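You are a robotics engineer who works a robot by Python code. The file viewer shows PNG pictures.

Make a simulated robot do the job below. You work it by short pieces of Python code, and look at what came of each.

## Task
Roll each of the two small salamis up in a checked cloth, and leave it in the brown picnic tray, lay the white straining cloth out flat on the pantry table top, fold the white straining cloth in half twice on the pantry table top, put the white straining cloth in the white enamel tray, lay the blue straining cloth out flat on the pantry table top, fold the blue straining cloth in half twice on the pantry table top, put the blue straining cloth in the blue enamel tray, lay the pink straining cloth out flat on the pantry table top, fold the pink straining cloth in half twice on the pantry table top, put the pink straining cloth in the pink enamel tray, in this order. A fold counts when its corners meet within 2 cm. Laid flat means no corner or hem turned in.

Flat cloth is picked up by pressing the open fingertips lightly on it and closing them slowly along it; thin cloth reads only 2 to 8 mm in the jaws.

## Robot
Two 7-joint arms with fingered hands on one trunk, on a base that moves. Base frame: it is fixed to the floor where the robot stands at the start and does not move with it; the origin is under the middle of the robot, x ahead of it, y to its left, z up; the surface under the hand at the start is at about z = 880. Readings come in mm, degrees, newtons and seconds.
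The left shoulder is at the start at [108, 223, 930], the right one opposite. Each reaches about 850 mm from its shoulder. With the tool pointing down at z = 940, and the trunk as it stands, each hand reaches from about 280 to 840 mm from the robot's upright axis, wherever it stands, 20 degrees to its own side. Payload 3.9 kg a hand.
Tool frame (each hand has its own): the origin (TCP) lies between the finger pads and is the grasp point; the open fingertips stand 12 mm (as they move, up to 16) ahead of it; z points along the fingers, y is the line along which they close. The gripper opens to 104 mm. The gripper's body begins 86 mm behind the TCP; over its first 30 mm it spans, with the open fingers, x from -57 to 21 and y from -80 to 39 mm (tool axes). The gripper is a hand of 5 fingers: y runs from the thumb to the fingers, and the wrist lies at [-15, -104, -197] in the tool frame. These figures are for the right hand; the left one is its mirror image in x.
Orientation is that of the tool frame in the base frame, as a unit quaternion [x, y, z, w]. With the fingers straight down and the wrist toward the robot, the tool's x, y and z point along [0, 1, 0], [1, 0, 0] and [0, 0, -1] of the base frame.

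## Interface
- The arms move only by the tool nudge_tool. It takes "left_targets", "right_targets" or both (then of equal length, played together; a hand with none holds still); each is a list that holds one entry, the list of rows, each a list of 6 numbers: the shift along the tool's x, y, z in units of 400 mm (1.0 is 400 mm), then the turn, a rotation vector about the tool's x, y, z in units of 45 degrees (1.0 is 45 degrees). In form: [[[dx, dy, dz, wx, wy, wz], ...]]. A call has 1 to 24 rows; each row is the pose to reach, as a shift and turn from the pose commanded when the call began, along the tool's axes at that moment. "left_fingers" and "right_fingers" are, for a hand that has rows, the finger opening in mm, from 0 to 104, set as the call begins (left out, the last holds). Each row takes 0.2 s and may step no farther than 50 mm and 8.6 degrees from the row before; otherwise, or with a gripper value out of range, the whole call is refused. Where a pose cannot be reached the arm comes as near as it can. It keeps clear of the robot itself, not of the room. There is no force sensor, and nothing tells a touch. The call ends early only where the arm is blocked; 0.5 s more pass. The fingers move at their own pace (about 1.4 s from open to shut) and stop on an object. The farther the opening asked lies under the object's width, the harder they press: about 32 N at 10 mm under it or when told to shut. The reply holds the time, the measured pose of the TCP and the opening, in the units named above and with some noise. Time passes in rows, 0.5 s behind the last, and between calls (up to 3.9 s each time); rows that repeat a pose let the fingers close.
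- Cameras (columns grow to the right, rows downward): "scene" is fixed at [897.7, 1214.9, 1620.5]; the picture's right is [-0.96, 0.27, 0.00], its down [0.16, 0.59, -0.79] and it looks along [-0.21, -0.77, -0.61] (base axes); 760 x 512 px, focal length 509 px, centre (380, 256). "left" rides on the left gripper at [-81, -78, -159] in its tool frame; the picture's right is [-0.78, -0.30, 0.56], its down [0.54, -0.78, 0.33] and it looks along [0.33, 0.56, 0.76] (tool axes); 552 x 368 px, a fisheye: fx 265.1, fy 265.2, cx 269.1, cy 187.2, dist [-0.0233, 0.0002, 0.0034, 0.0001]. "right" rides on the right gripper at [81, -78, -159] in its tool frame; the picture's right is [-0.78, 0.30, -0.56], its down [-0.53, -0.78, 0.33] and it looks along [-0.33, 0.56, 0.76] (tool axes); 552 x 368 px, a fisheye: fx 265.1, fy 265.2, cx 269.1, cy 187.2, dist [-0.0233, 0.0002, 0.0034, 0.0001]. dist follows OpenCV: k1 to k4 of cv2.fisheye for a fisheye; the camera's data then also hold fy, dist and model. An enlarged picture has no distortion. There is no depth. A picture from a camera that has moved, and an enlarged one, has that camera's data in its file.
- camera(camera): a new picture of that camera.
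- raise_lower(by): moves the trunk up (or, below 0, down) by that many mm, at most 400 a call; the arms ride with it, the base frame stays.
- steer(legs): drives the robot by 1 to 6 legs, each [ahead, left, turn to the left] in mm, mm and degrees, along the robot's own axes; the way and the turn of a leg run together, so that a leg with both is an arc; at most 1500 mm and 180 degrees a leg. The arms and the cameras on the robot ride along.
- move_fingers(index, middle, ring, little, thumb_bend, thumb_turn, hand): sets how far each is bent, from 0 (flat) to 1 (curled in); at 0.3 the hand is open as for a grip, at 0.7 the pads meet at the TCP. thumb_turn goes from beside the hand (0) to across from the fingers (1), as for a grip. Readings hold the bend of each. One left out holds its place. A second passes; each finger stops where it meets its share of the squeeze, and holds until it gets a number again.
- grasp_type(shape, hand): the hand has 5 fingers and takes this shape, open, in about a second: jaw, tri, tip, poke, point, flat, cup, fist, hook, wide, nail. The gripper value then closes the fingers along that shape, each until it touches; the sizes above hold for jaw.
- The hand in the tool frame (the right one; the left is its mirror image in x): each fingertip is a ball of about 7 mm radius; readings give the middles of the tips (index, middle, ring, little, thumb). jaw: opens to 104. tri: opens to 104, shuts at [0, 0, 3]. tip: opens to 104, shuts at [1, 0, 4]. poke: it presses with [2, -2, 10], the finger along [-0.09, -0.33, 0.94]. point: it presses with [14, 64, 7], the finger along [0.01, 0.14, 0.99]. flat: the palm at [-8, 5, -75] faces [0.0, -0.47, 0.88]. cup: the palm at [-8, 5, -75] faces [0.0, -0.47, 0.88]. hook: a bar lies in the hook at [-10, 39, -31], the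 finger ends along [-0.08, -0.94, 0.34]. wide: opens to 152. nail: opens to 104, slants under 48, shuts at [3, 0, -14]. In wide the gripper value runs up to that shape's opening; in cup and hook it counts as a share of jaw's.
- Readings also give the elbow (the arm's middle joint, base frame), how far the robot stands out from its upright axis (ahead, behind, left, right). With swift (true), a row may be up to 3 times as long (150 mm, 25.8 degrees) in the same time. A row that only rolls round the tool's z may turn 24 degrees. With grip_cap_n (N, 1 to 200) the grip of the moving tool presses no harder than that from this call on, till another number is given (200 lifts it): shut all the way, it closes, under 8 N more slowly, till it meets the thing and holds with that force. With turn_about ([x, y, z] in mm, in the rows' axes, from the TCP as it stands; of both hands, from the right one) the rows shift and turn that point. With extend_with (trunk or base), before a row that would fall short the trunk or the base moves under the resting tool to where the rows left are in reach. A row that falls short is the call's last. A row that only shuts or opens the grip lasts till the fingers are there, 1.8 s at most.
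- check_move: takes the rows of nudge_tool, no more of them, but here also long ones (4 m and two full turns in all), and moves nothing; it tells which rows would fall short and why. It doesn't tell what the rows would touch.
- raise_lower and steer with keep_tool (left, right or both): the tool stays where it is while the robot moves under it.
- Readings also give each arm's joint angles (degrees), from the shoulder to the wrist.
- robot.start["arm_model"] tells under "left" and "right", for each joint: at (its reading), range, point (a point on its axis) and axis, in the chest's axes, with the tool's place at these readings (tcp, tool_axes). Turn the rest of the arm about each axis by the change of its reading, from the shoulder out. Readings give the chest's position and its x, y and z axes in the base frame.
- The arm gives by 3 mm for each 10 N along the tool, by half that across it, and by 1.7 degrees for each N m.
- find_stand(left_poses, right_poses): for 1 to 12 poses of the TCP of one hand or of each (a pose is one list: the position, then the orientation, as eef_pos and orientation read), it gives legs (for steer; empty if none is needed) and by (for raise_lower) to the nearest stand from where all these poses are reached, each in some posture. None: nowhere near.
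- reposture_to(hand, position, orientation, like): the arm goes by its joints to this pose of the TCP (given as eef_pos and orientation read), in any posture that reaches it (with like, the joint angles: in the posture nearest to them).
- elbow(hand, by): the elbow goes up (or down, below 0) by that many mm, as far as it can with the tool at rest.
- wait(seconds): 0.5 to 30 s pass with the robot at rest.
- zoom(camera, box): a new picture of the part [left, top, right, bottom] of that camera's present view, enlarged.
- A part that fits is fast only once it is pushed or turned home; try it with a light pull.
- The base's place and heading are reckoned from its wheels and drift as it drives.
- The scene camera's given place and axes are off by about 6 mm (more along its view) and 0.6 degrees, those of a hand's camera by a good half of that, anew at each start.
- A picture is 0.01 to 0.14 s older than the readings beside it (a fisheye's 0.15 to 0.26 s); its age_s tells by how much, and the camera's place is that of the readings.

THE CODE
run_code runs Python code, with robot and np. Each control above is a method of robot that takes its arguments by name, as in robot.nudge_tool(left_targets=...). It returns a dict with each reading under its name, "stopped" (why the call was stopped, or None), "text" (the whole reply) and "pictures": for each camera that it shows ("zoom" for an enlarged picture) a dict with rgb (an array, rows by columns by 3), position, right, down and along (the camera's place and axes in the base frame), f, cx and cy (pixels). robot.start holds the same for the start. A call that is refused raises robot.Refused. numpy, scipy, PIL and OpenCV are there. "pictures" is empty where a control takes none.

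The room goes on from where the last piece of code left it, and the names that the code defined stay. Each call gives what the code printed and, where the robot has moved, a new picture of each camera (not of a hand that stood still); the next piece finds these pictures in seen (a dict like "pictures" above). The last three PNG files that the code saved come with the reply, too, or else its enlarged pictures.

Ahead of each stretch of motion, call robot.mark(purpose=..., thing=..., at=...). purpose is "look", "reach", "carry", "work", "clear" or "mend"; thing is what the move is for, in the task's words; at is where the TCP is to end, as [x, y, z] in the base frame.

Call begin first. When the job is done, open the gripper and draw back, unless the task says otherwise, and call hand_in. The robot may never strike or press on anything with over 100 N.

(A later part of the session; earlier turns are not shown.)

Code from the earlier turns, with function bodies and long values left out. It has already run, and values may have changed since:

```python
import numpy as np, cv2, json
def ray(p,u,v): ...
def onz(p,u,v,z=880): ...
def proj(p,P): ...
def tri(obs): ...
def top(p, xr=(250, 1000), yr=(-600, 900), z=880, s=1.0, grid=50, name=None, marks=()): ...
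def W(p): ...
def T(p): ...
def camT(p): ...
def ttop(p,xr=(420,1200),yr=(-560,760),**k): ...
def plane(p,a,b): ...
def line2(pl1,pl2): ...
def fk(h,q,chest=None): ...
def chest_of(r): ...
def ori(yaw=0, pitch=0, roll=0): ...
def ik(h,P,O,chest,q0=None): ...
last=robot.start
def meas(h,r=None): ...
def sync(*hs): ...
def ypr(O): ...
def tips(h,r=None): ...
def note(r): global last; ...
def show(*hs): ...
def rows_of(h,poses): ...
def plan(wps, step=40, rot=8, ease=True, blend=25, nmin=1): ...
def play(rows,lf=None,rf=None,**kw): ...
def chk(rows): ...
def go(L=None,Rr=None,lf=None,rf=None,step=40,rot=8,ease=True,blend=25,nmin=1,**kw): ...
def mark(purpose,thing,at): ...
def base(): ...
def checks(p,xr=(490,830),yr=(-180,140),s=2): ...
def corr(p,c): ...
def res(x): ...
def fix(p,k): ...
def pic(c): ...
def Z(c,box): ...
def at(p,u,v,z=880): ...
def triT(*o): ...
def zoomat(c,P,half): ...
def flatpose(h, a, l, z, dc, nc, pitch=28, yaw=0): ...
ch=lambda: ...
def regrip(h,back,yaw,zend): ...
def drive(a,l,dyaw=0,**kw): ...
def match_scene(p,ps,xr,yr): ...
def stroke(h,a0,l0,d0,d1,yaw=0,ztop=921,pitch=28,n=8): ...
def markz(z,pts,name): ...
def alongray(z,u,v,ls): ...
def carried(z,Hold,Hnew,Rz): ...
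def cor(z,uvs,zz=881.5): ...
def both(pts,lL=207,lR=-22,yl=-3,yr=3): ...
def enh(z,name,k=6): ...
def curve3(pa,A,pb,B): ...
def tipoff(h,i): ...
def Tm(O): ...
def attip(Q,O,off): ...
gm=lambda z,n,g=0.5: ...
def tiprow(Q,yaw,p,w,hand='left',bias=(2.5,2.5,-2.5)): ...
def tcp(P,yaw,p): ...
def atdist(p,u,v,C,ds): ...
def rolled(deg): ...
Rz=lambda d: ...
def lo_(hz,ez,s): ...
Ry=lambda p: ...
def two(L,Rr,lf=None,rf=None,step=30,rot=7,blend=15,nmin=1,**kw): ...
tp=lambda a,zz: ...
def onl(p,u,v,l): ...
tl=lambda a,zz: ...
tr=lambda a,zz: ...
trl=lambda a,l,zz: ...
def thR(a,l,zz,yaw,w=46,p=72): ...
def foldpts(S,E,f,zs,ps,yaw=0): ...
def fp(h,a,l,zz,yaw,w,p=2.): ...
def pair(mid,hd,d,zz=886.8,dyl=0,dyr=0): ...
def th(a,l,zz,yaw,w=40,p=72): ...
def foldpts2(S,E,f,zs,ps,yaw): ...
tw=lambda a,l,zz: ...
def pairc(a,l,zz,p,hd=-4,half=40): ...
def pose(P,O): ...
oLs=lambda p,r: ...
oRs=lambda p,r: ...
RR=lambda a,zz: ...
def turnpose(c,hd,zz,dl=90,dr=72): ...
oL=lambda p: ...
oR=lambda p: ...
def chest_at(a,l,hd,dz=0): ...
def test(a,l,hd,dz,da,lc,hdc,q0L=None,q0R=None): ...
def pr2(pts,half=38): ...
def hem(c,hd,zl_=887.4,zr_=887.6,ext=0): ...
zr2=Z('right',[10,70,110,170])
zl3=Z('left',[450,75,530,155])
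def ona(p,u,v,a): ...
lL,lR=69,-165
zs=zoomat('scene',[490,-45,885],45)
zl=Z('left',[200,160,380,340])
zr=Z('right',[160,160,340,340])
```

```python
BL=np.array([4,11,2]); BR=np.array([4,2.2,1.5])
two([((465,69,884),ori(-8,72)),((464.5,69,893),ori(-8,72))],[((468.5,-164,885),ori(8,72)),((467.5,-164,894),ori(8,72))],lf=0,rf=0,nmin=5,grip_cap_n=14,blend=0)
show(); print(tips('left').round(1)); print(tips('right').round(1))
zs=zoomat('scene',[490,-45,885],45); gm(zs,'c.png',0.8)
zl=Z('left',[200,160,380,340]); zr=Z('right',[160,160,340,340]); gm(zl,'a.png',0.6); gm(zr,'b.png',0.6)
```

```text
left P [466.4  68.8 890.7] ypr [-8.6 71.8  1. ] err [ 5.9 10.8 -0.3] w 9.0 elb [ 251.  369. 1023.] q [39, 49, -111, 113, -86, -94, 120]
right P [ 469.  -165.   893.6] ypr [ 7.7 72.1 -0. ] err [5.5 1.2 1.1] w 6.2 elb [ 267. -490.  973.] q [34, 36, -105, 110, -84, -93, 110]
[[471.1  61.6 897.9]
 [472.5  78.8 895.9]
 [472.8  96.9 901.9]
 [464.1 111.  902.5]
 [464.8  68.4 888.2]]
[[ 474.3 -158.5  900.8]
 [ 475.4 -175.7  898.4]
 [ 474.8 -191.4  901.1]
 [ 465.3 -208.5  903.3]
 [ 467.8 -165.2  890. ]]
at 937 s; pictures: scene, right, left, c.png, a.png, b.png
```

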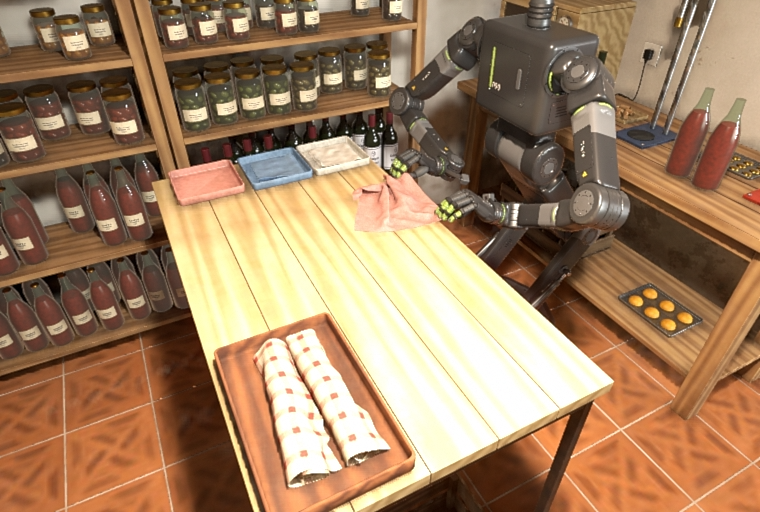

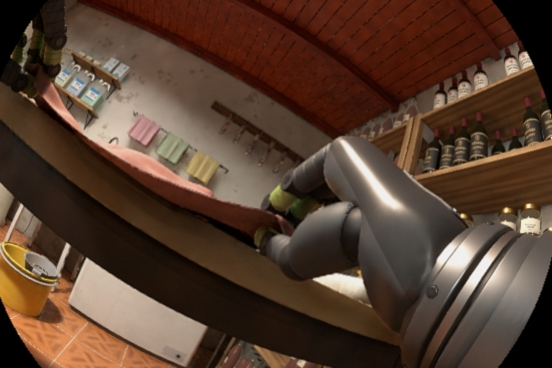

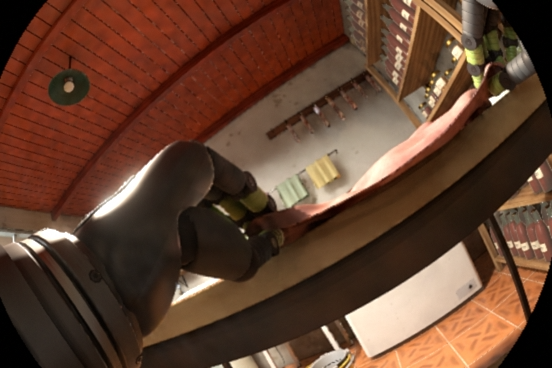

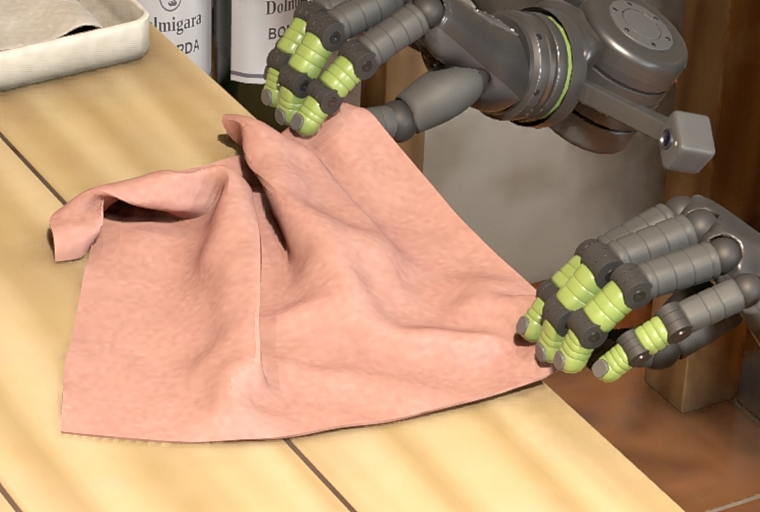

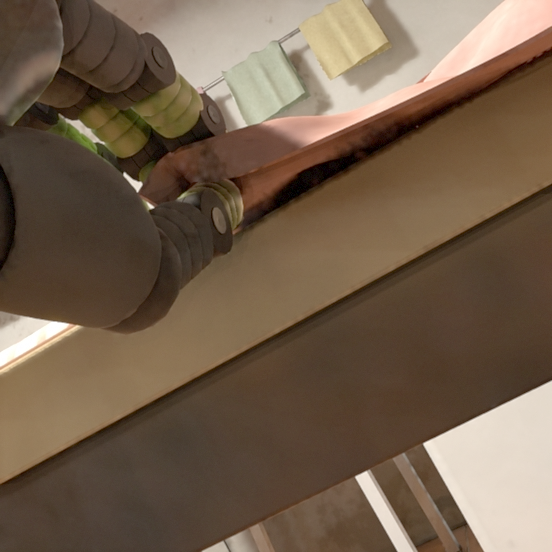

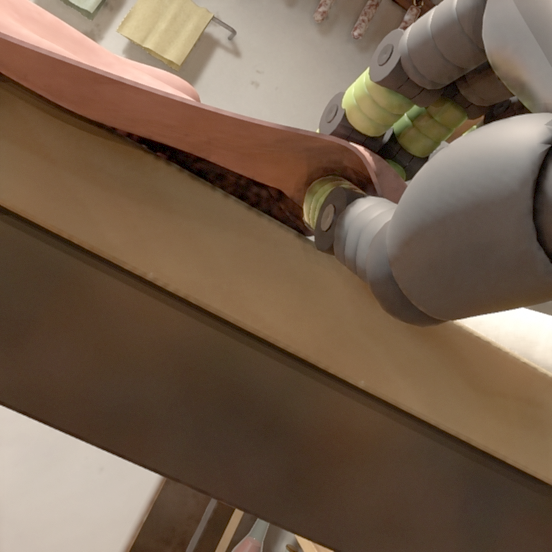

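```python
print(last['left_bend'],last['right_bend'],last['left_fingertips'],last['right_fingertips'])
BL=np.array([5,10.5,0]); BR=np.array([5,1.5,1])
pts=[(468,-48,910,70),(490,-50,965,60),(520,-55,1050,45),(535,-60,1130,33),(530,-65,1190,26)]
Lw=[];Rw=[]
for a,l,zz,p in pts:
    l_,r_=pairc(a,l,zz,p,0,117); Lw.append(l_);Rw.append(r_)
mark('work','pink straining cloth',[530,-65,1190])
two(Lw,Rw,step=26)
show()
zs=zoomat('scene',[530,-65,1040],85); gm(zs,'c.png',0.8)
```

```text
[0.7, 0.71, 0.68, 0.7, 0.67, 1.0] [0.7, 0.7, 0.7, 0.71, 0.68, 1.0] [[-6.3, 8.7, 3.2], [10.9, 6.2, 2.8], [28.9, 10.8, -1.3], [41.6, 7.8, -11.6], [-0.7, -2.8, -0.7]] [[5.8, 8.7, 3.6], [-11.4, 6.1, 3.2], [-26.9, 7.8, -0.2], [-42.6, 6.3, -12.0], [0.0, -3.8, -0.1]]
left hand would fall short: row 6, 7, 8, 9, 10, 11, 12, 13 (row 6: joint 4 at its end (1 is at the shoulder); short by 12.0 mm and 2.0 degrees; another posture of the arm reaches the last pose; with extend_with the robot looks for a place from which the rows are in reach)
right hand would fall short: row 8, 9, 10, 11, 12, 13 (row 8: joint 4 at its end (1 is at the shoulder); short by 26.0 mm and 4.0 degrees; another posture of the arm reaches the last pose; with extend_with the robot looks for a place from which the rows are in reach)
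left fingertips at the last pose, as now bent (base frame): [[519.0, 145.0, 1190.0], [514.0, 161.0, 1189.0], [512.0, 178.0, 1191.0], [504.0, 192.0, 1199.0], [5
Traceback (most recent call last):
  File "code408", line 8, in <module>
    two(Lw,Rw,step=26)
    ~~~^^^^^^^^^^^^^^^
  File "code236", line 9, in two
    if not t.startswith('every'): print(t[:700]); raise RuntimeError('not in reach')
                                                  ^^^^^^^^^^^^^^^^^^^^^^^^^^^^^^^^^^
RuntimeError: not in reach
at 937 s; pictures: scene
```

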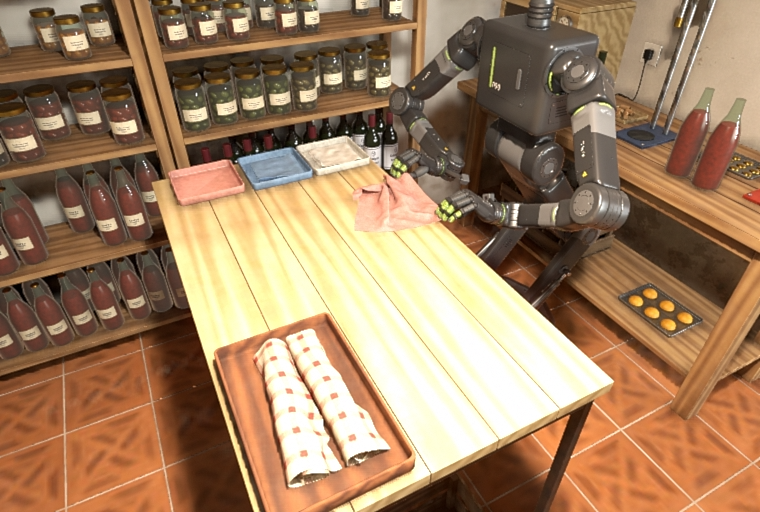

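```python
pts=[(468,-48,910,70),(500,-50,965,62),(570,-55,1050,52),(670,-60,1140,44),(755,-65,1195,40)]
Lw=[];Rw=[]
for a,l,zz,p in pts:
    l_,r_=pairc(a,l,zz,p,0,117); Lw.append(l_);Rw.append(r_)
mark('work','pink straining cloth',[755,-65,1195])
two(Lw,Rw,step=26)
show()
zs=zoomat('scene',[755,-65,1040],85); gm(zs,'c.png',0.8)
```

```text
left P [ 752.8   42.6 1193. ] ypr [-7.6 40.3 -3.5] err [ 2.8  1.1 -2. ] w 3.1 elb [ 375.  333. 1233.] q [96, 41, -85, 99, 27, -54, 74]
right P [ 753.  -184.3 1196.8] ypr [ 6.5 40.5  4.2] err [ 3.  -0.8  2.8] w 1.1 elb [ 404. -479. 1185.] q [84, 34, -69, 98, 22, -63, 67]
at 943 s; pictures: scene, right, left, c.png
```

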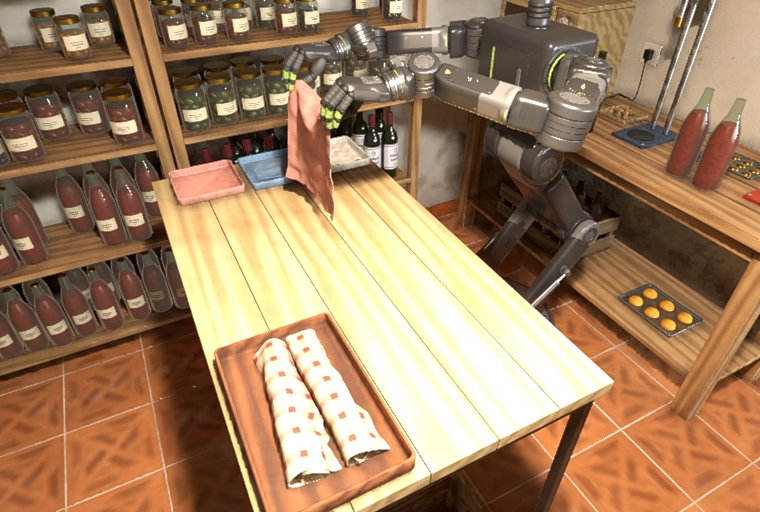

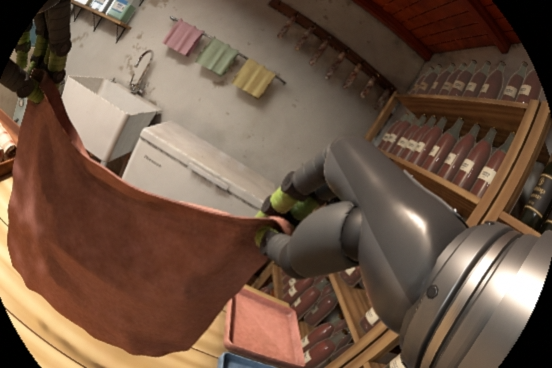

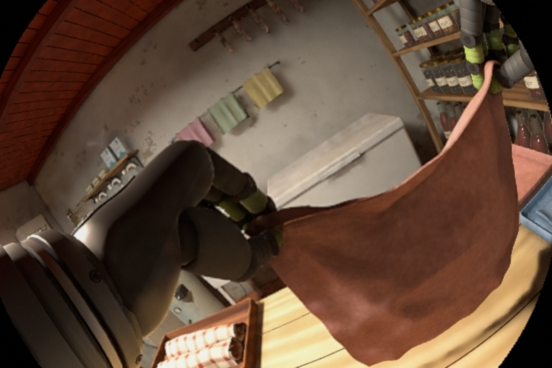

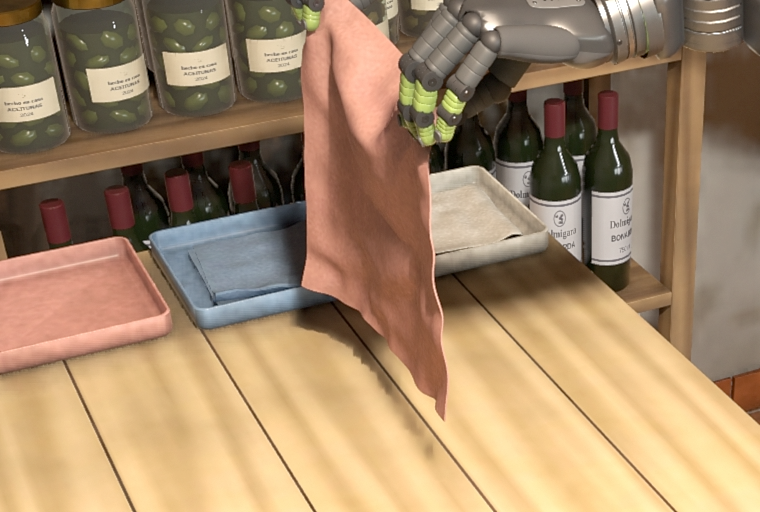

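```python
zl=Z('left',[260,130,500,368]); zr=Z('right',[40,130,280,368]); gm(zl,'a.png',0.6); gm(zr,'b.png',0.6)
print(onl(zs,444,420,62),onl(zs,304,287,-205))
```

```text
[757.2  62.  956.8] [ 782.1 -205.   950.9]
at 948 s; pictures: a.png, b.png
```

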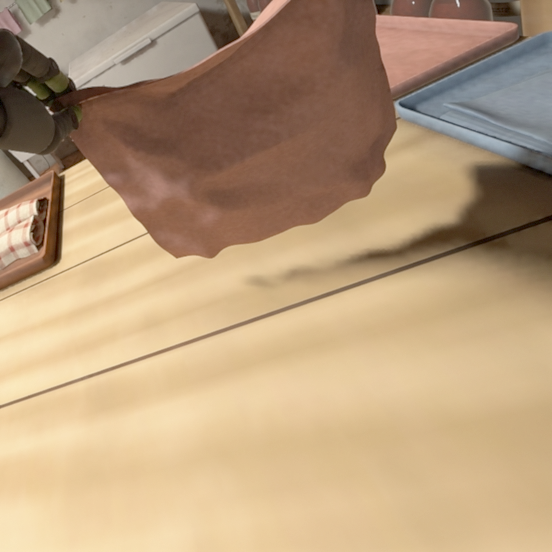

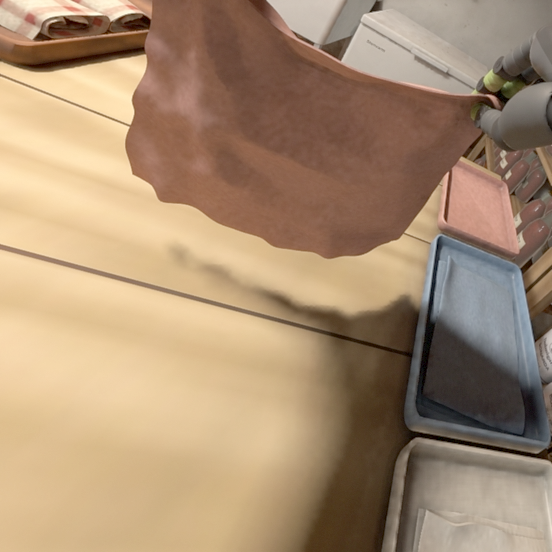

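```python
print(triT((zl,177,258),(zr,133,173)),triT((zl,177,258),(zs,444,420)),triT((zr,133,173),(zs,444,420)))
print(triT((zl,396,124),(zr,400,239)),triT((zr,400,239),(zs,304,287)))
print(tips('left').round(1),tips('right').round(1))
```

```text
(array([772. ,  54.7, 948.4]), [1.4, 1.4]) (array([760.3,  55.5, 956.3]), [5.7, 5.7]) (array([762. ,  53.9, 955.4]), [7.7, 7.7])
(array([ 785.4, -211.5,  981.8]), [1.4, 1.4]) (array([ 789.1, -210.9,  957.2]), [11.1, 11.1])
[[ 761.1   36.1 1195.7]
 [ 759.4   53.1 1194.4]
 [ 759.6   69.  1194.6]
 [ 754.    86.2 1201.8]
 [ 750.4   42.1 1191.3]] [[ 761.5 -178.7 1199. ]
 [ 760.  -193.5 1197.2]
 [ 755.9 -211.  1195.9]
 [ 751.8 -227.2 1203.4]
 [ 750.  -184.5 1194.4]]
at 948 s; pictures: none, as the robot has not moved
```

```python
BL=np.array([3,5,-1.5]); BR=np.array([3,0,2.5])
pts=[(792,1160,40,120.5),(784,1126,42,120.5),(736,1090,45,120),(656,1010,46,119),(574,937,44,117.5),(545,915,42,117)]
Lw=[];Rw=[]
for a,zz,p,hf in pts:
    l_,r_=pairc(a,-72,zz,p,0,hf); Lw.append(l_);Rw.append(r_)
mark('work','pink straining cloth',[528,-72,903])
two(Lw,Rw,step=22,blend=10)
show(); print(tips('left').round(1),tips('right').round(1))
zs=zoomat('scene',[640,-70,900],60); gm(zs,'c.png',0.8)
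```

```text
left P [546.3  48.7 915.9] ypr [-7.7 42.  -3. ] err [ 4.3  8.7 -0.6] w 3.1 elb [ 284.  383. 1069.] q [52, 52, -96, 128, -35, -71, 103]
right P [ 545.  -186.7  914.9] ypr [ 6.8 42.6  4.1] err [3.  2.3 2.4] w 1.1 elb [ 271. -527. 1014.] q [39, 44, -82, 126, -37, -72, 94]
[[554.5  42.1 918.8]
 [552.8  59.2 917.6]
 [553.   75.  917.9]
 [547.2  92.3 924.9]
 [543.9  48.2 914.1]] [[ 553.7 -181.2  917.2]
 [ 552.1 -195.9  915.6]
 [ 548.  -213.3  914.1]
 [ 543.7 -229.6  921.4]
 [ 542.2 -186.9  912.4]]
at 953 s; pictures: scene, right, left, c.png
```

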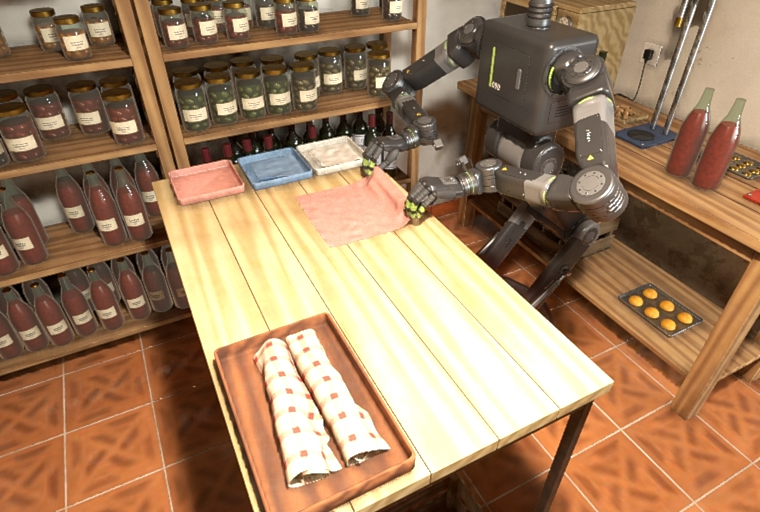

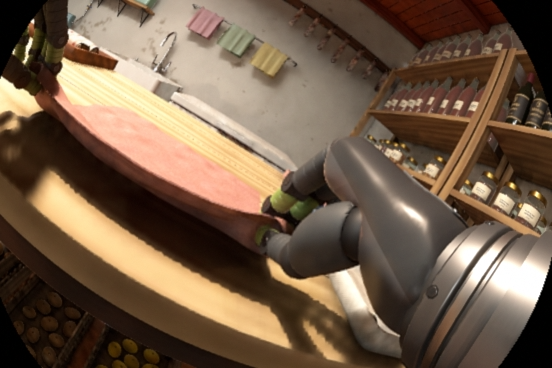

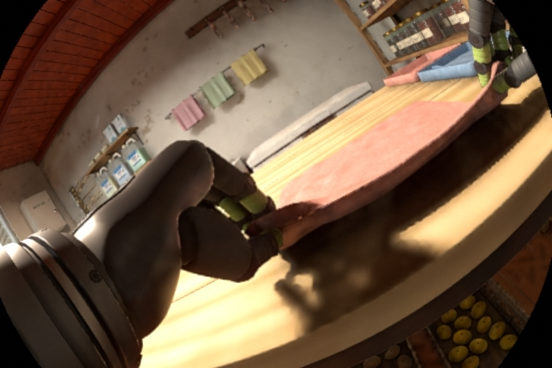

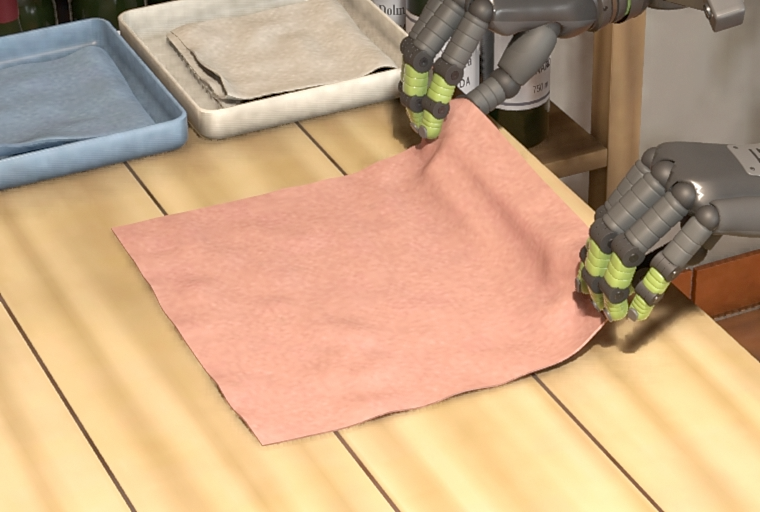

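```python
F=cor(zs,[(112,229),(264,444)],882); print(F)
BL=np.array([4.3,8.7,-0.6]); BR=np.array([3,2.3,2.4])
def pr3(pts,l=-69,hf=118):
    Lw=[];Rw=[]
    for a,zz,p in pts:
        l_,r_=pairc(a,l,zz,p,0,hf); Lw.append(l_);Rw.append(r_)
    return Lw,Rw
two(*pr3([(531,904,42)]),step=14)
mark('clear','pink straining cloth',[490,-69,935])
two(*pr3([(531,904,42)]),lf=20,rf=20,nmin=2)
two(*pr3([(515,904,42),(497,908,42),(487,935,38)]),step=16,blend=8)
show(); print(tips('left').round(1),tips('right').round(1))
zs=zoomat('scene',[640,-70,900],60); gm(zs,'c.png',0.8)
```

```text
[[ 771.5 -207.7]
 [ 773.3   59.4]]
left P [485.2  50.  937.2] ypr [-7.5 37.9 -3.4] err [2.5 9.7 1.6] w 19.7 elb [ 267.  394. 1076.] q [50, 56, -97, 140, -33, -79, 98]
right P [ 487.1 -187.4  935. ] ypr [ 6.5 38.4  4.5] err [3.1 1.9 2.4] w 19.3 elb [ 264. -534. 1016.] q [37, 46, -84, 138, -34, -82, 88]
[[500.1  43.  944.5]
 [503.   59.3 943.9]
 [502.   76.7 946.3]
 [498.3  91.9 956.1]
 [472.8  51.6 923.3]] [[ 502.4 -180.4  941.8]
 [ 504.5 -196.7  941.7]
 [ 505.  -212.8  943.8]
 [ 500.5 -230.9  952.9]
 [ 475.6 -187.3  921.4]]
at 957 s; pictures: scene, right, left, c.png
```

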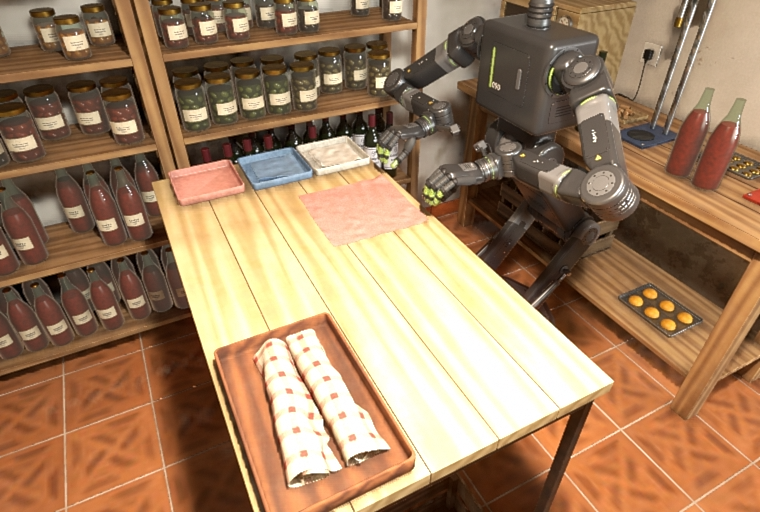

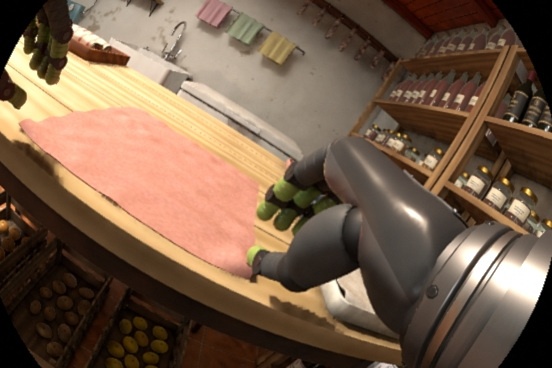

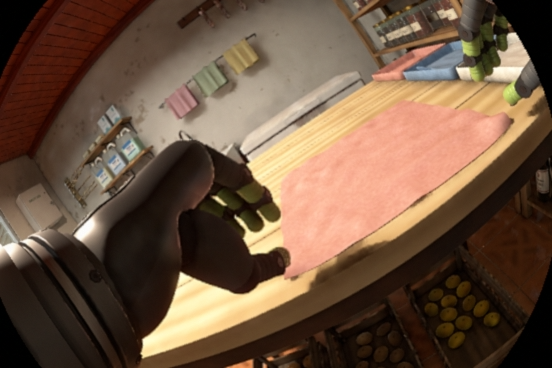

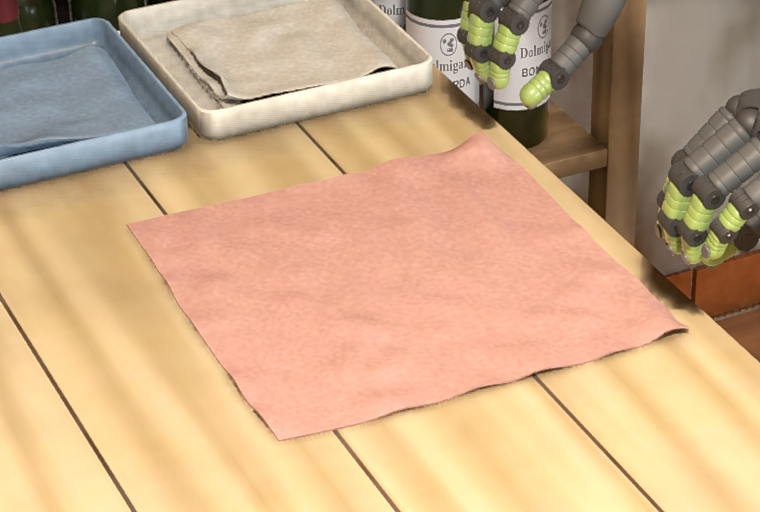

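```python
zl=Z('left',[465,85,535,155]); gm(zl,'a.png',0.8)
zr=Z('right',[200,220,290,310]); gm(zr,'b.png',0.8)
z2=zoomat('scene',[505,-195,885],14); gm(z2,'c.png',1.0)
print(cor(zs,[(127,225),(279,440),(688,329),(481,133)],882))
```

```text
[[ 760.9 -208.2]
 [ 764.2   59.7]
 [ 495.    66.4]
 [ 494.6 -215.8]]
at 957 s; pictures: a.png, b.png, c.png
```

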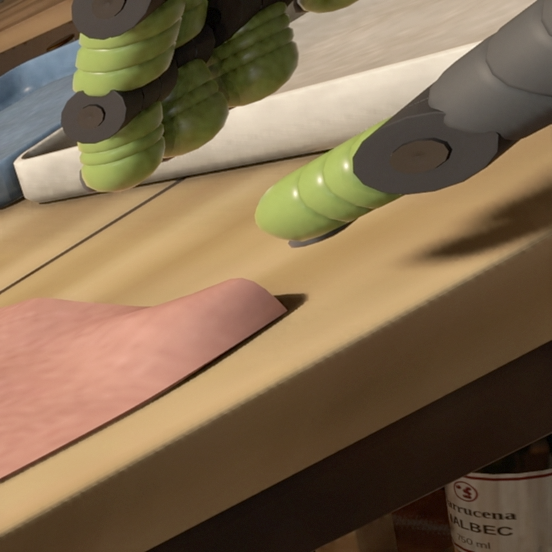

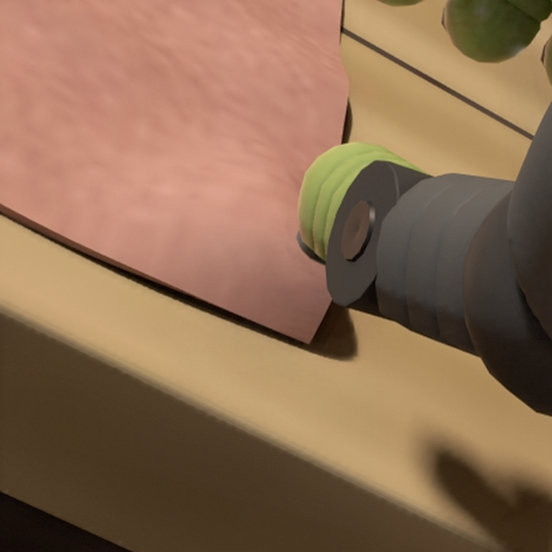

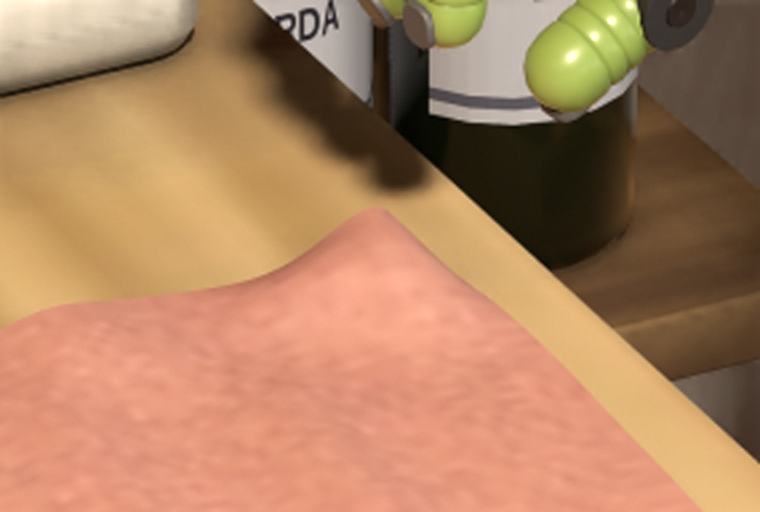

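```python
print(triT((zl,240,279),(z2,375,209)), triT((zl,286,311),(zr,310,344)))
print(cor(zr,[(310,344),(0,212)],882), cor(zl,[(286,311)],882))
zl2=Z('left',[250,220,330,300]); gm(zl2,'a.png',0.8)
zr2=Z('right',[0,80,80,160]); gm(zr2,'b.png',0.8)
```

```text
(array([ 503.4, -200.6,  892. ]), [0.3, 0.3]) (array([ 500.3, -206.1,  879.2]), [1.0, 1.0])
[[ 498.2 -205. ]
 [ 492.5 -152.6]] [[ 495.  -200.9]]
at 957 s; pictures: a.png, b.png
```

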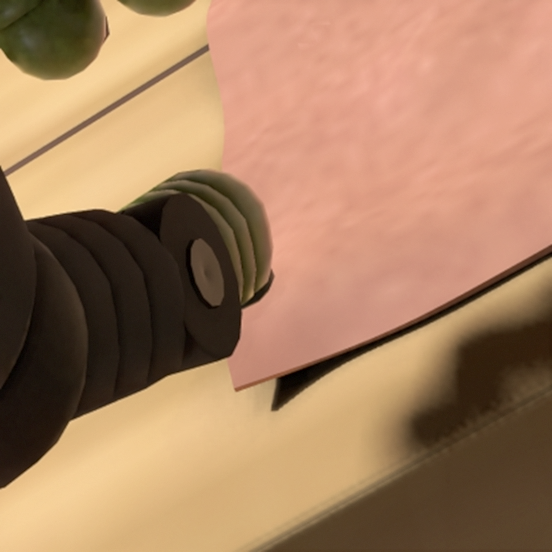

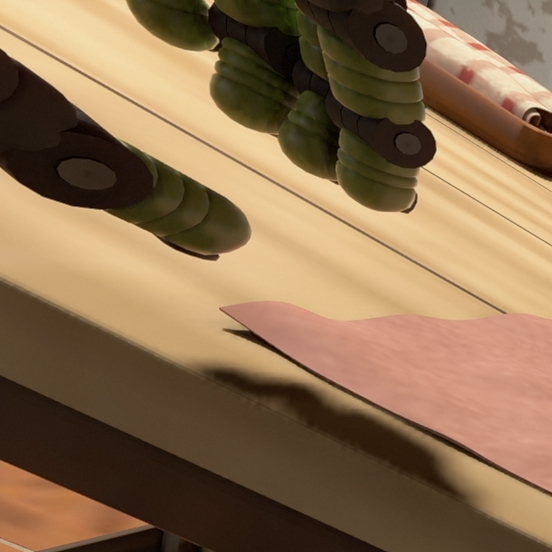

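```python
BL=np.array([2.5,9,0.5]); BR=np.array([3,1.5,1.8])
Pp,Op=fp('right',507,-193,888.2,4,24,2.0)
PsL,OsL=fp('left',585,40,887.4,0,30,2); PsR,OsR=fp('right',585,-181,887.4,0,30,2)
mark('work','pink straining cloth',Pp)
two([((510,48,940),ori(-4,18)),((530,45,932),ori(-2,8)),((535,44,930),ori(-1,6))],[((488,-190,928),ori(5,16)),(Pp+[0,0,14],Op),(Pp,Op)],lf=30,rf=24,step=20,blend=4)
show(); print(tips('right').round(1))
two([(PsL+[-12,0,32],OsL),(PsL+[0,0,28],OsL)],[(Pp+[4,0,22],Op),(PsR+[0,0,28],OsR)],rf=30,step=25,blend=8)
show()
zs=zoomat('scene',[640,-70,900],60); gm(zs,'c.png',0.8)
zr=Z('right',[150,210,308,368]); gm(zr,'b.png',0.8)
zl=Z('left',[230,210,388,368]); gm(zl,'a.png',0.8)
```

```text
left P [535.9  44.3 929.2] ypr [-1.8  5.8  1.1] err [ 3.4  9.3 -0.3] w 29.9 elb [ 344.  356. 1113.] q [68, 45, -84, 127, 29, -84, 80]
right P [ 489.3 -191.9  892.7] ypr [ 3.9  2.2 -0.2] err [5.  1.5 3. ] w 23.4 elb [ 317. -507. 1033.] q [48, 40, -71, 130, 20, -92, 73]
[[ 508.1 -185.   889. ]
 [ 508.9 -201.5  889.1]
 [ 511.5 -217.3  894. ]
 [ 514.  -233.8  906.3]
 [ 469.4 -192.9  889.4]]
left P [563.7  36.7 916.8] ypr [-0.7  1.8  1.1] err [ 3.9  8.2 -1.3] w 29.9 elb [ 358.  337. 1118.] q [69, 42, -84, 118, 34, -81, 77]
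right P [ 564.2 -177.2  919.1] ypr [-0.4  2.2  0.2] err [4.8 2.8 2.3] w 31.3 elb [ 354. -473. 1049.] q [55, 33, -67, 116, 26, -91, 70]
at 960 s; pictures: scene, right, left, c.png, b.png, a.png
```

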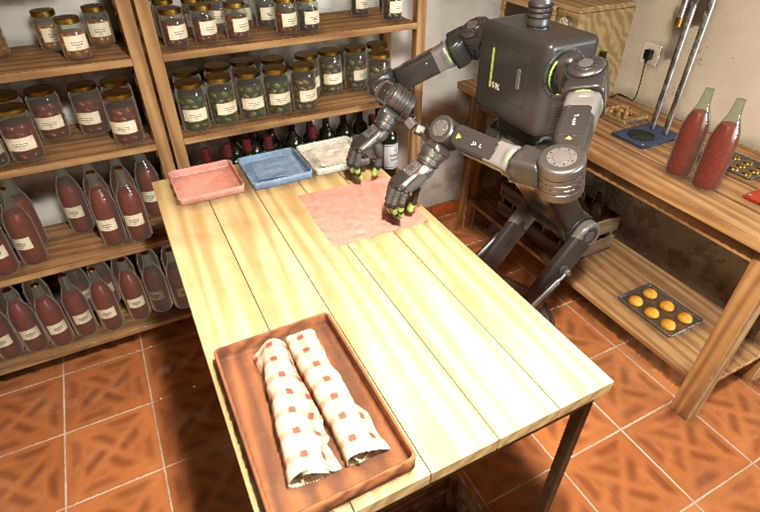

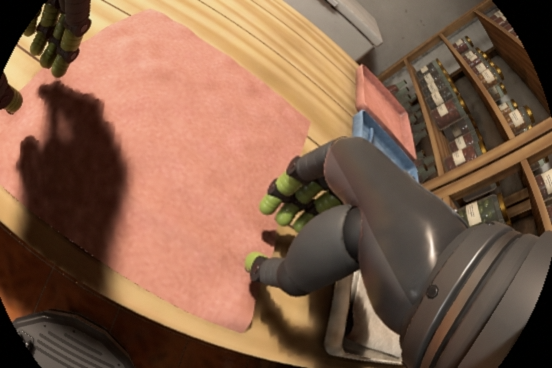

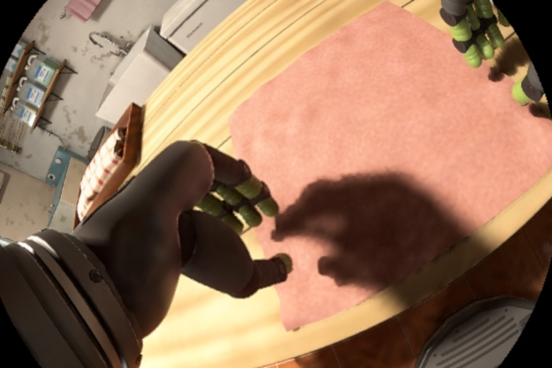

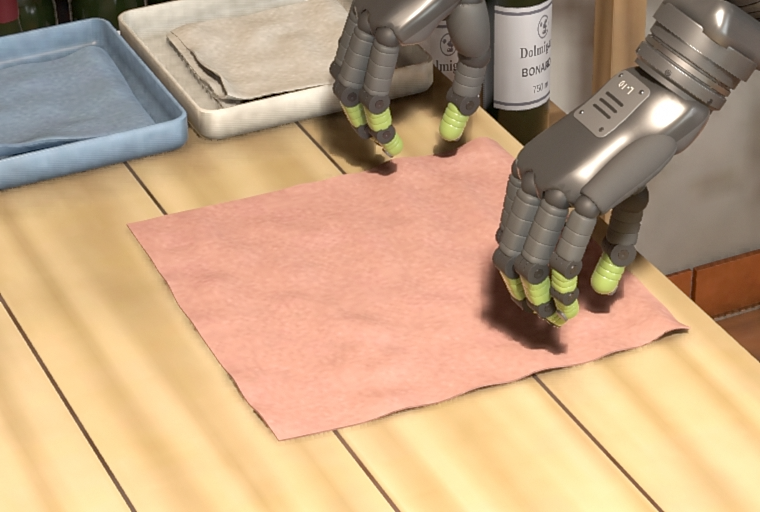

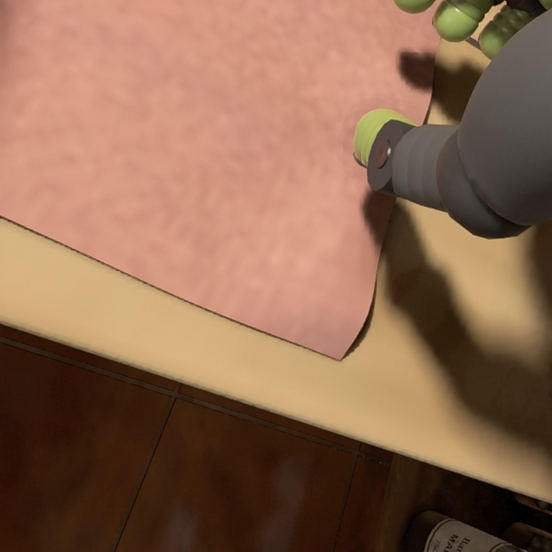

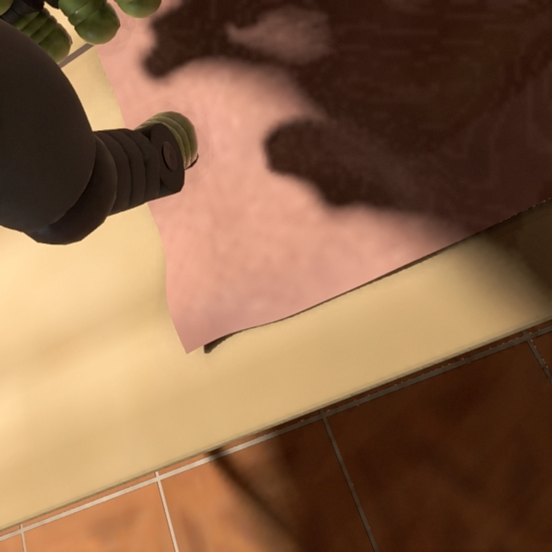

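```python
print('L hem',cor(zl,[(187,354),(300,313),(420,262),(550,200),(150,200),(100,50)],882),'edge',cor(zl,[(0,526),(270,423),(550,312)],880))
print('R hem',cor(zr,[(341,359),(200,307),(0,216),(395,205),(437,50)],882),'edge',cor(zr,[(0,318),(270,407),(550,500)],880))
pl=pic('left');pr=pic('right')
print(cor(pl,[(229,118),(386,1)],882),cor(pr,[(310,122),(152,10)],882))
```

```text
L hem [[494.4  69.9]
 [492.9  32.6]
 [492.9  -2.4]
 [494.1 -36.2]
 [537.6  66.6]
 [594.6  68. ]] edge [[472.  154.6]
 [473.   53. ]
 [474.5 -22.9]]
R hem [[ 493.8 -206.4]
 [ 493.3 -162.6]
 [ 495.8 -109.3]
 [ 538.  -209.4]
 [ 594.7 -208.4]] edge [[ 477.8 -121. ]
 [ 478.4 -191.3]
 [ 479.2 -293. ]]
[[ 759.1   57.2]
 [ 759.1 -206.7]] [[ 762.4 -211.6]
 [ 763.2   50.5]]
at 960 s; pictures: none, as the robot has not moved
```

```python
BL=np.array([3.9,8.5,-0.8]); BR=np.array([4.8,2.6,2.3])
mark('work','pink straining cloth',[521,-70,891])
two([fp('left',585,43,887.2,0,30,2),fp('left',542.5,44,887.2,0,30,2)],[fp('right',585,-183,887.2,0,30,2),fp('right',547,-184,887.2,0,30,2)],step=14,blend=0)
show(); print(tips('left').round(1),tips('right').round(1))
zs=zoomat('scene',[600,-70,900],60); gm(zs,'c.png',0.8)
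zr=Z('right',[150,210,308,368]); gm(zr,'b.png',0.8)
zl=Z('left',[230,210,388,368]); gm(zl,'a.png',0.8)
```

```text
left P [522.2  42.2 895.1] ypr [-0.8  2.   0.9] err [6.2 9.2 3.9] w 28.8 elb [ 338.  350. 1103.] q [65, 44, -86, 125, 28, -83, 82]
right P [ 525.6 -182.4  892.2] ypr [-0.4  2.2  0.2] err [6.  1.7 4.1] w 32.1 elb [ 333. -485. 1030.] q [50, 35, -69, 122, 21, -92, 73]
[[544.5  36.2 892. ]
 [544.5  53.2 892.1]
 [546.   69.8 896.3]
 [546.   82.9 908.2]
 [499.7  42.4 891.3]] [[ 547.4 -176.4  890.5]
 [ 548.2 -193.1  888.3]
 [ 548.4 -209.7  892.4]
 [ 549.  -225.3  904.5]
 [ 503.5 -182.8  889.1]]
at 962 s; pictures: scene, right, left, c.png, b.png, a.png
```

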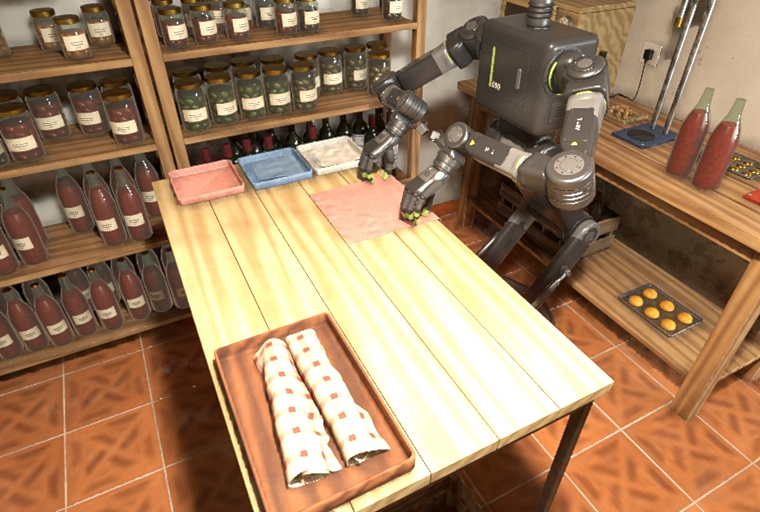

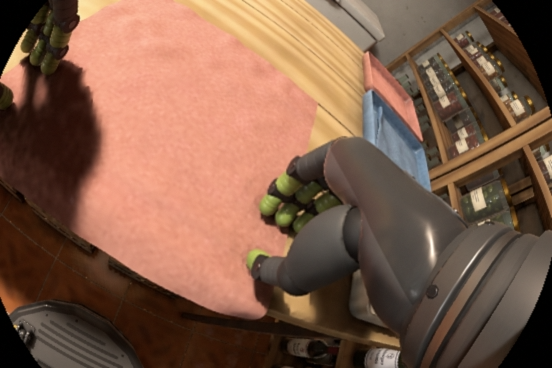

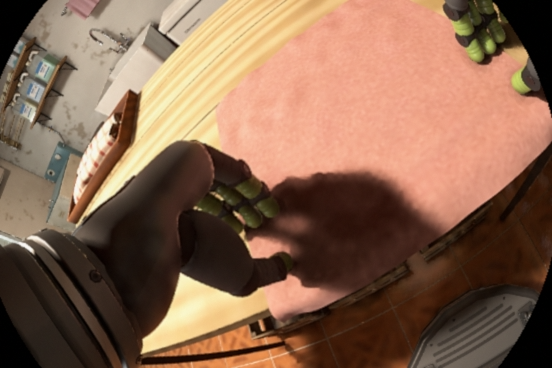

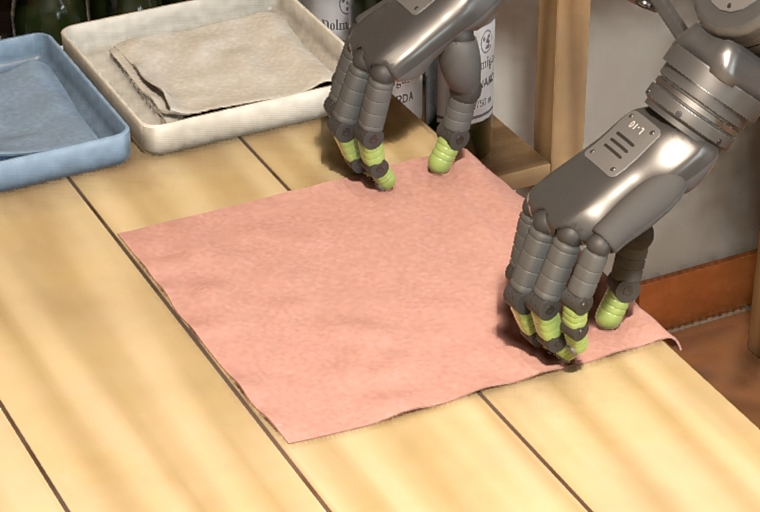

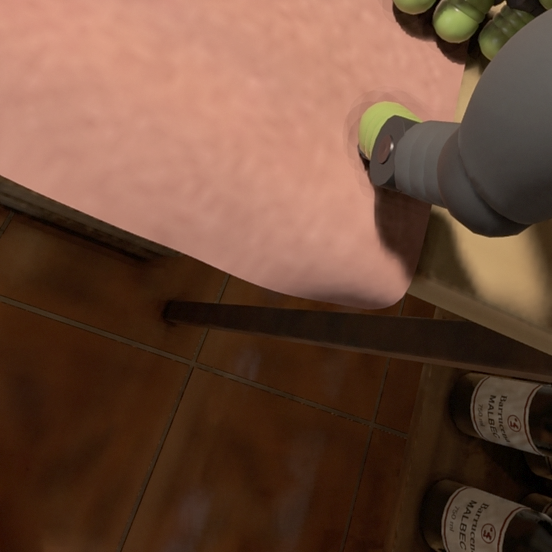

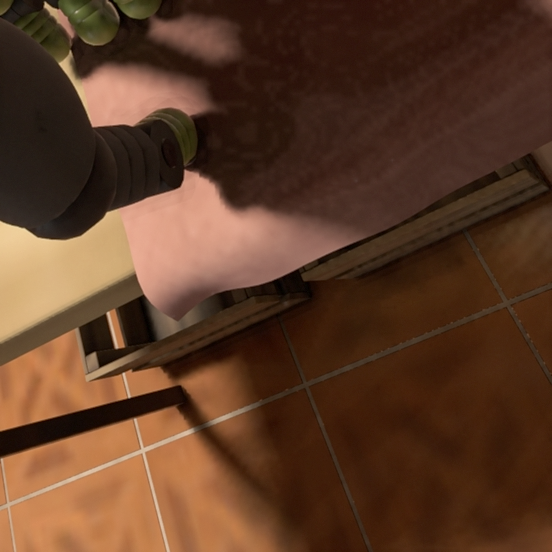

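```python
print(cor(zs,[(119,235),(288,442),(640,345),(330,180)],882)); print(triT((zl,177,322),(zs,681,351)))
lL,lR=53,-191
BL=np.array([5,10.5,1.5]); BR=np.array([4.8,2,1.2])
mark('reach','pink straining cloth',[465,-69,893])
Lw=[((518,43,920),ori(-1,6)),((470,lL,935),ori(-5,38)),((428,lL,897),ori(-8,66)),th(430,lL,844,-8,44)]
Rw=[((521,-183,920),ori(1,6)),((470,lR,935),ori(5,38)),((428,lR,897),ori(8,66)),th(430,lR,844,8,44)]
two(Lw,Rw,lf=44,rf=44,step=30)
show(); print(tips('left').round(1)); print(tips('right').round(1))
zs=zoomat('scene',[490,-69,885],45); gm(zs,'c.png',0.8)
zl=Z('left',[200,160,380,340]); zr=Z('right',[160,160,340,340]); gm(zl,'a.png',0.6); gm(zr,'b.png',0.6)
```

```text
[[ 729.7 -199.5]
 [ 725.2   65.2]
 [ 490.7   69.9]
 [ 573.5 -203.7]]
(array([459.9,  68.9, 867.7]), [0.6, 0.6])
left P [434.9  50.9 871.5] ypr [-8.6 71.9  0.9] err [ 3.9  9.3 -0. ] w 42.9 elb [ 249.  351. 1002.] q [35, 45, -113, 111, -89, -98, 118]
right P [ 434.9 -188.6  872.8] ypr [ 7.8 72.4  0. ] err [3.7 3.6 1. ] w 42.8 elb [ 226. -508.  970.] q [26, 40, -102, 110, -92, -93, 113]
[[445.9  43.3 897.8]
 [449.6  59.  897.8]
 [448.1  76.8 900.3]
 [438.9  92.5 905.5]
 [428.6  52.1 841.7]]
[[ 446.7 -181.1  899. ]
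 [ 448.9 -198.2  899.4]
 [ 448.2 -213.6  900.3]
 [ 439.2 -231.7  906.2]
 [ 428.9 -189.6  843.4]]
at 965 s; pictures: scene, right, left, c.png, a.png, b.png
```

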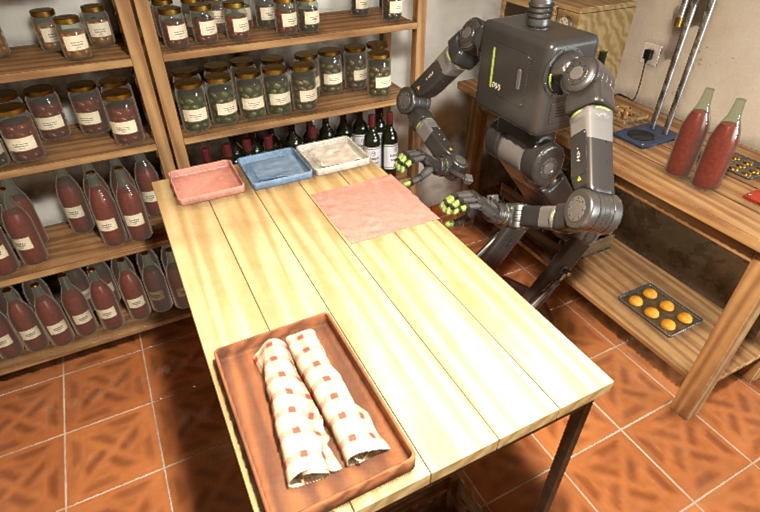

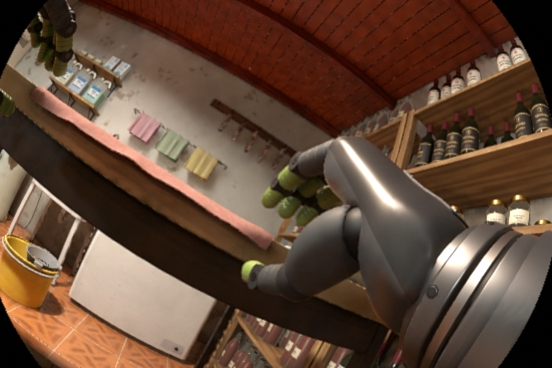

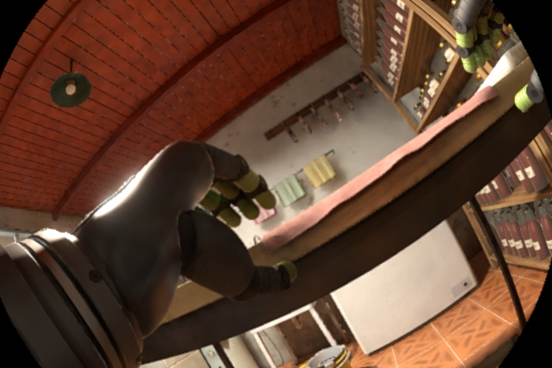

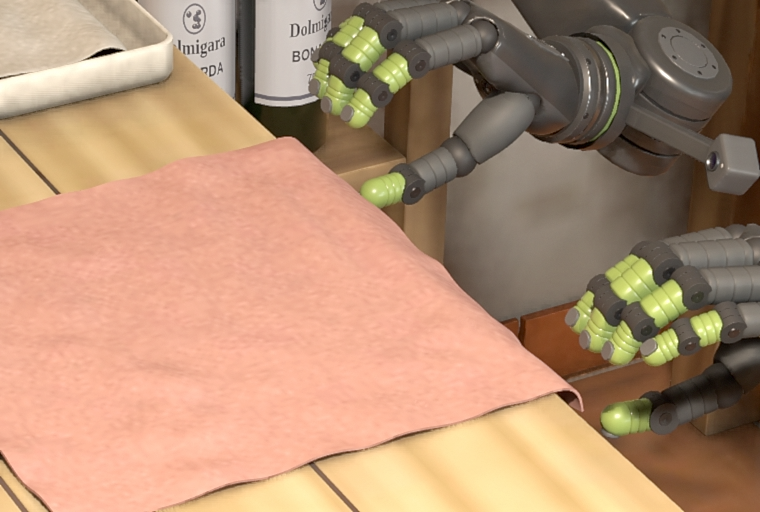

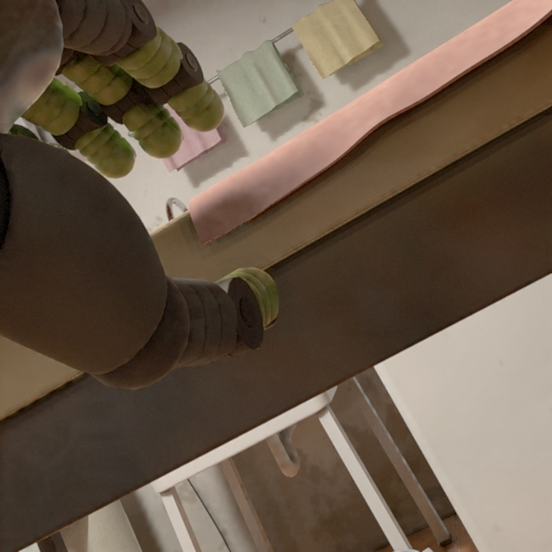

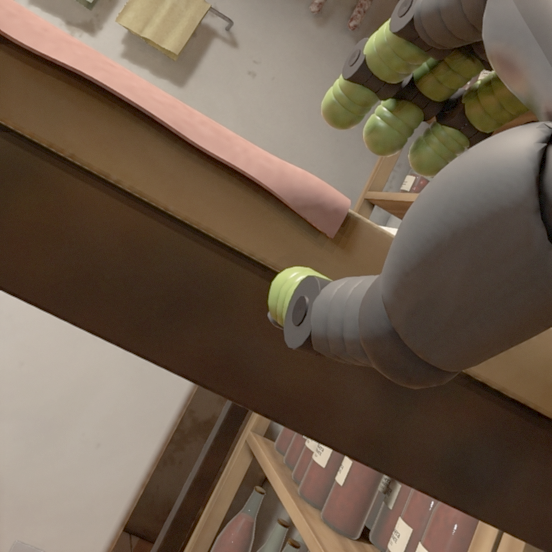

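```python
zl3=Z('left',[455,65,525,135]); gm(zl3,'b.png',0.7)
zr2=Z('right',[10,65,80,135]); gm(zr2,'a.png',0.7)
print(triT((zl,205,245),(zs,583,411)))
print([ona(zr,*uv,a) for uv,a in [((333,238),463),((350,208),478),((300,212),460),((250,178),458)]])
```

```text
(array([454. ,  63.9, 861.2]), [0.1, 0.1])
[array([ 463. , -204.4,  865.6]), array([ 478. , -210.1,  879. ]), array([ 460. , -189.7,  867.4]), array([ 458. , -169.9,  868.6])]
at 965 s; pictures: b.png, a.png
```

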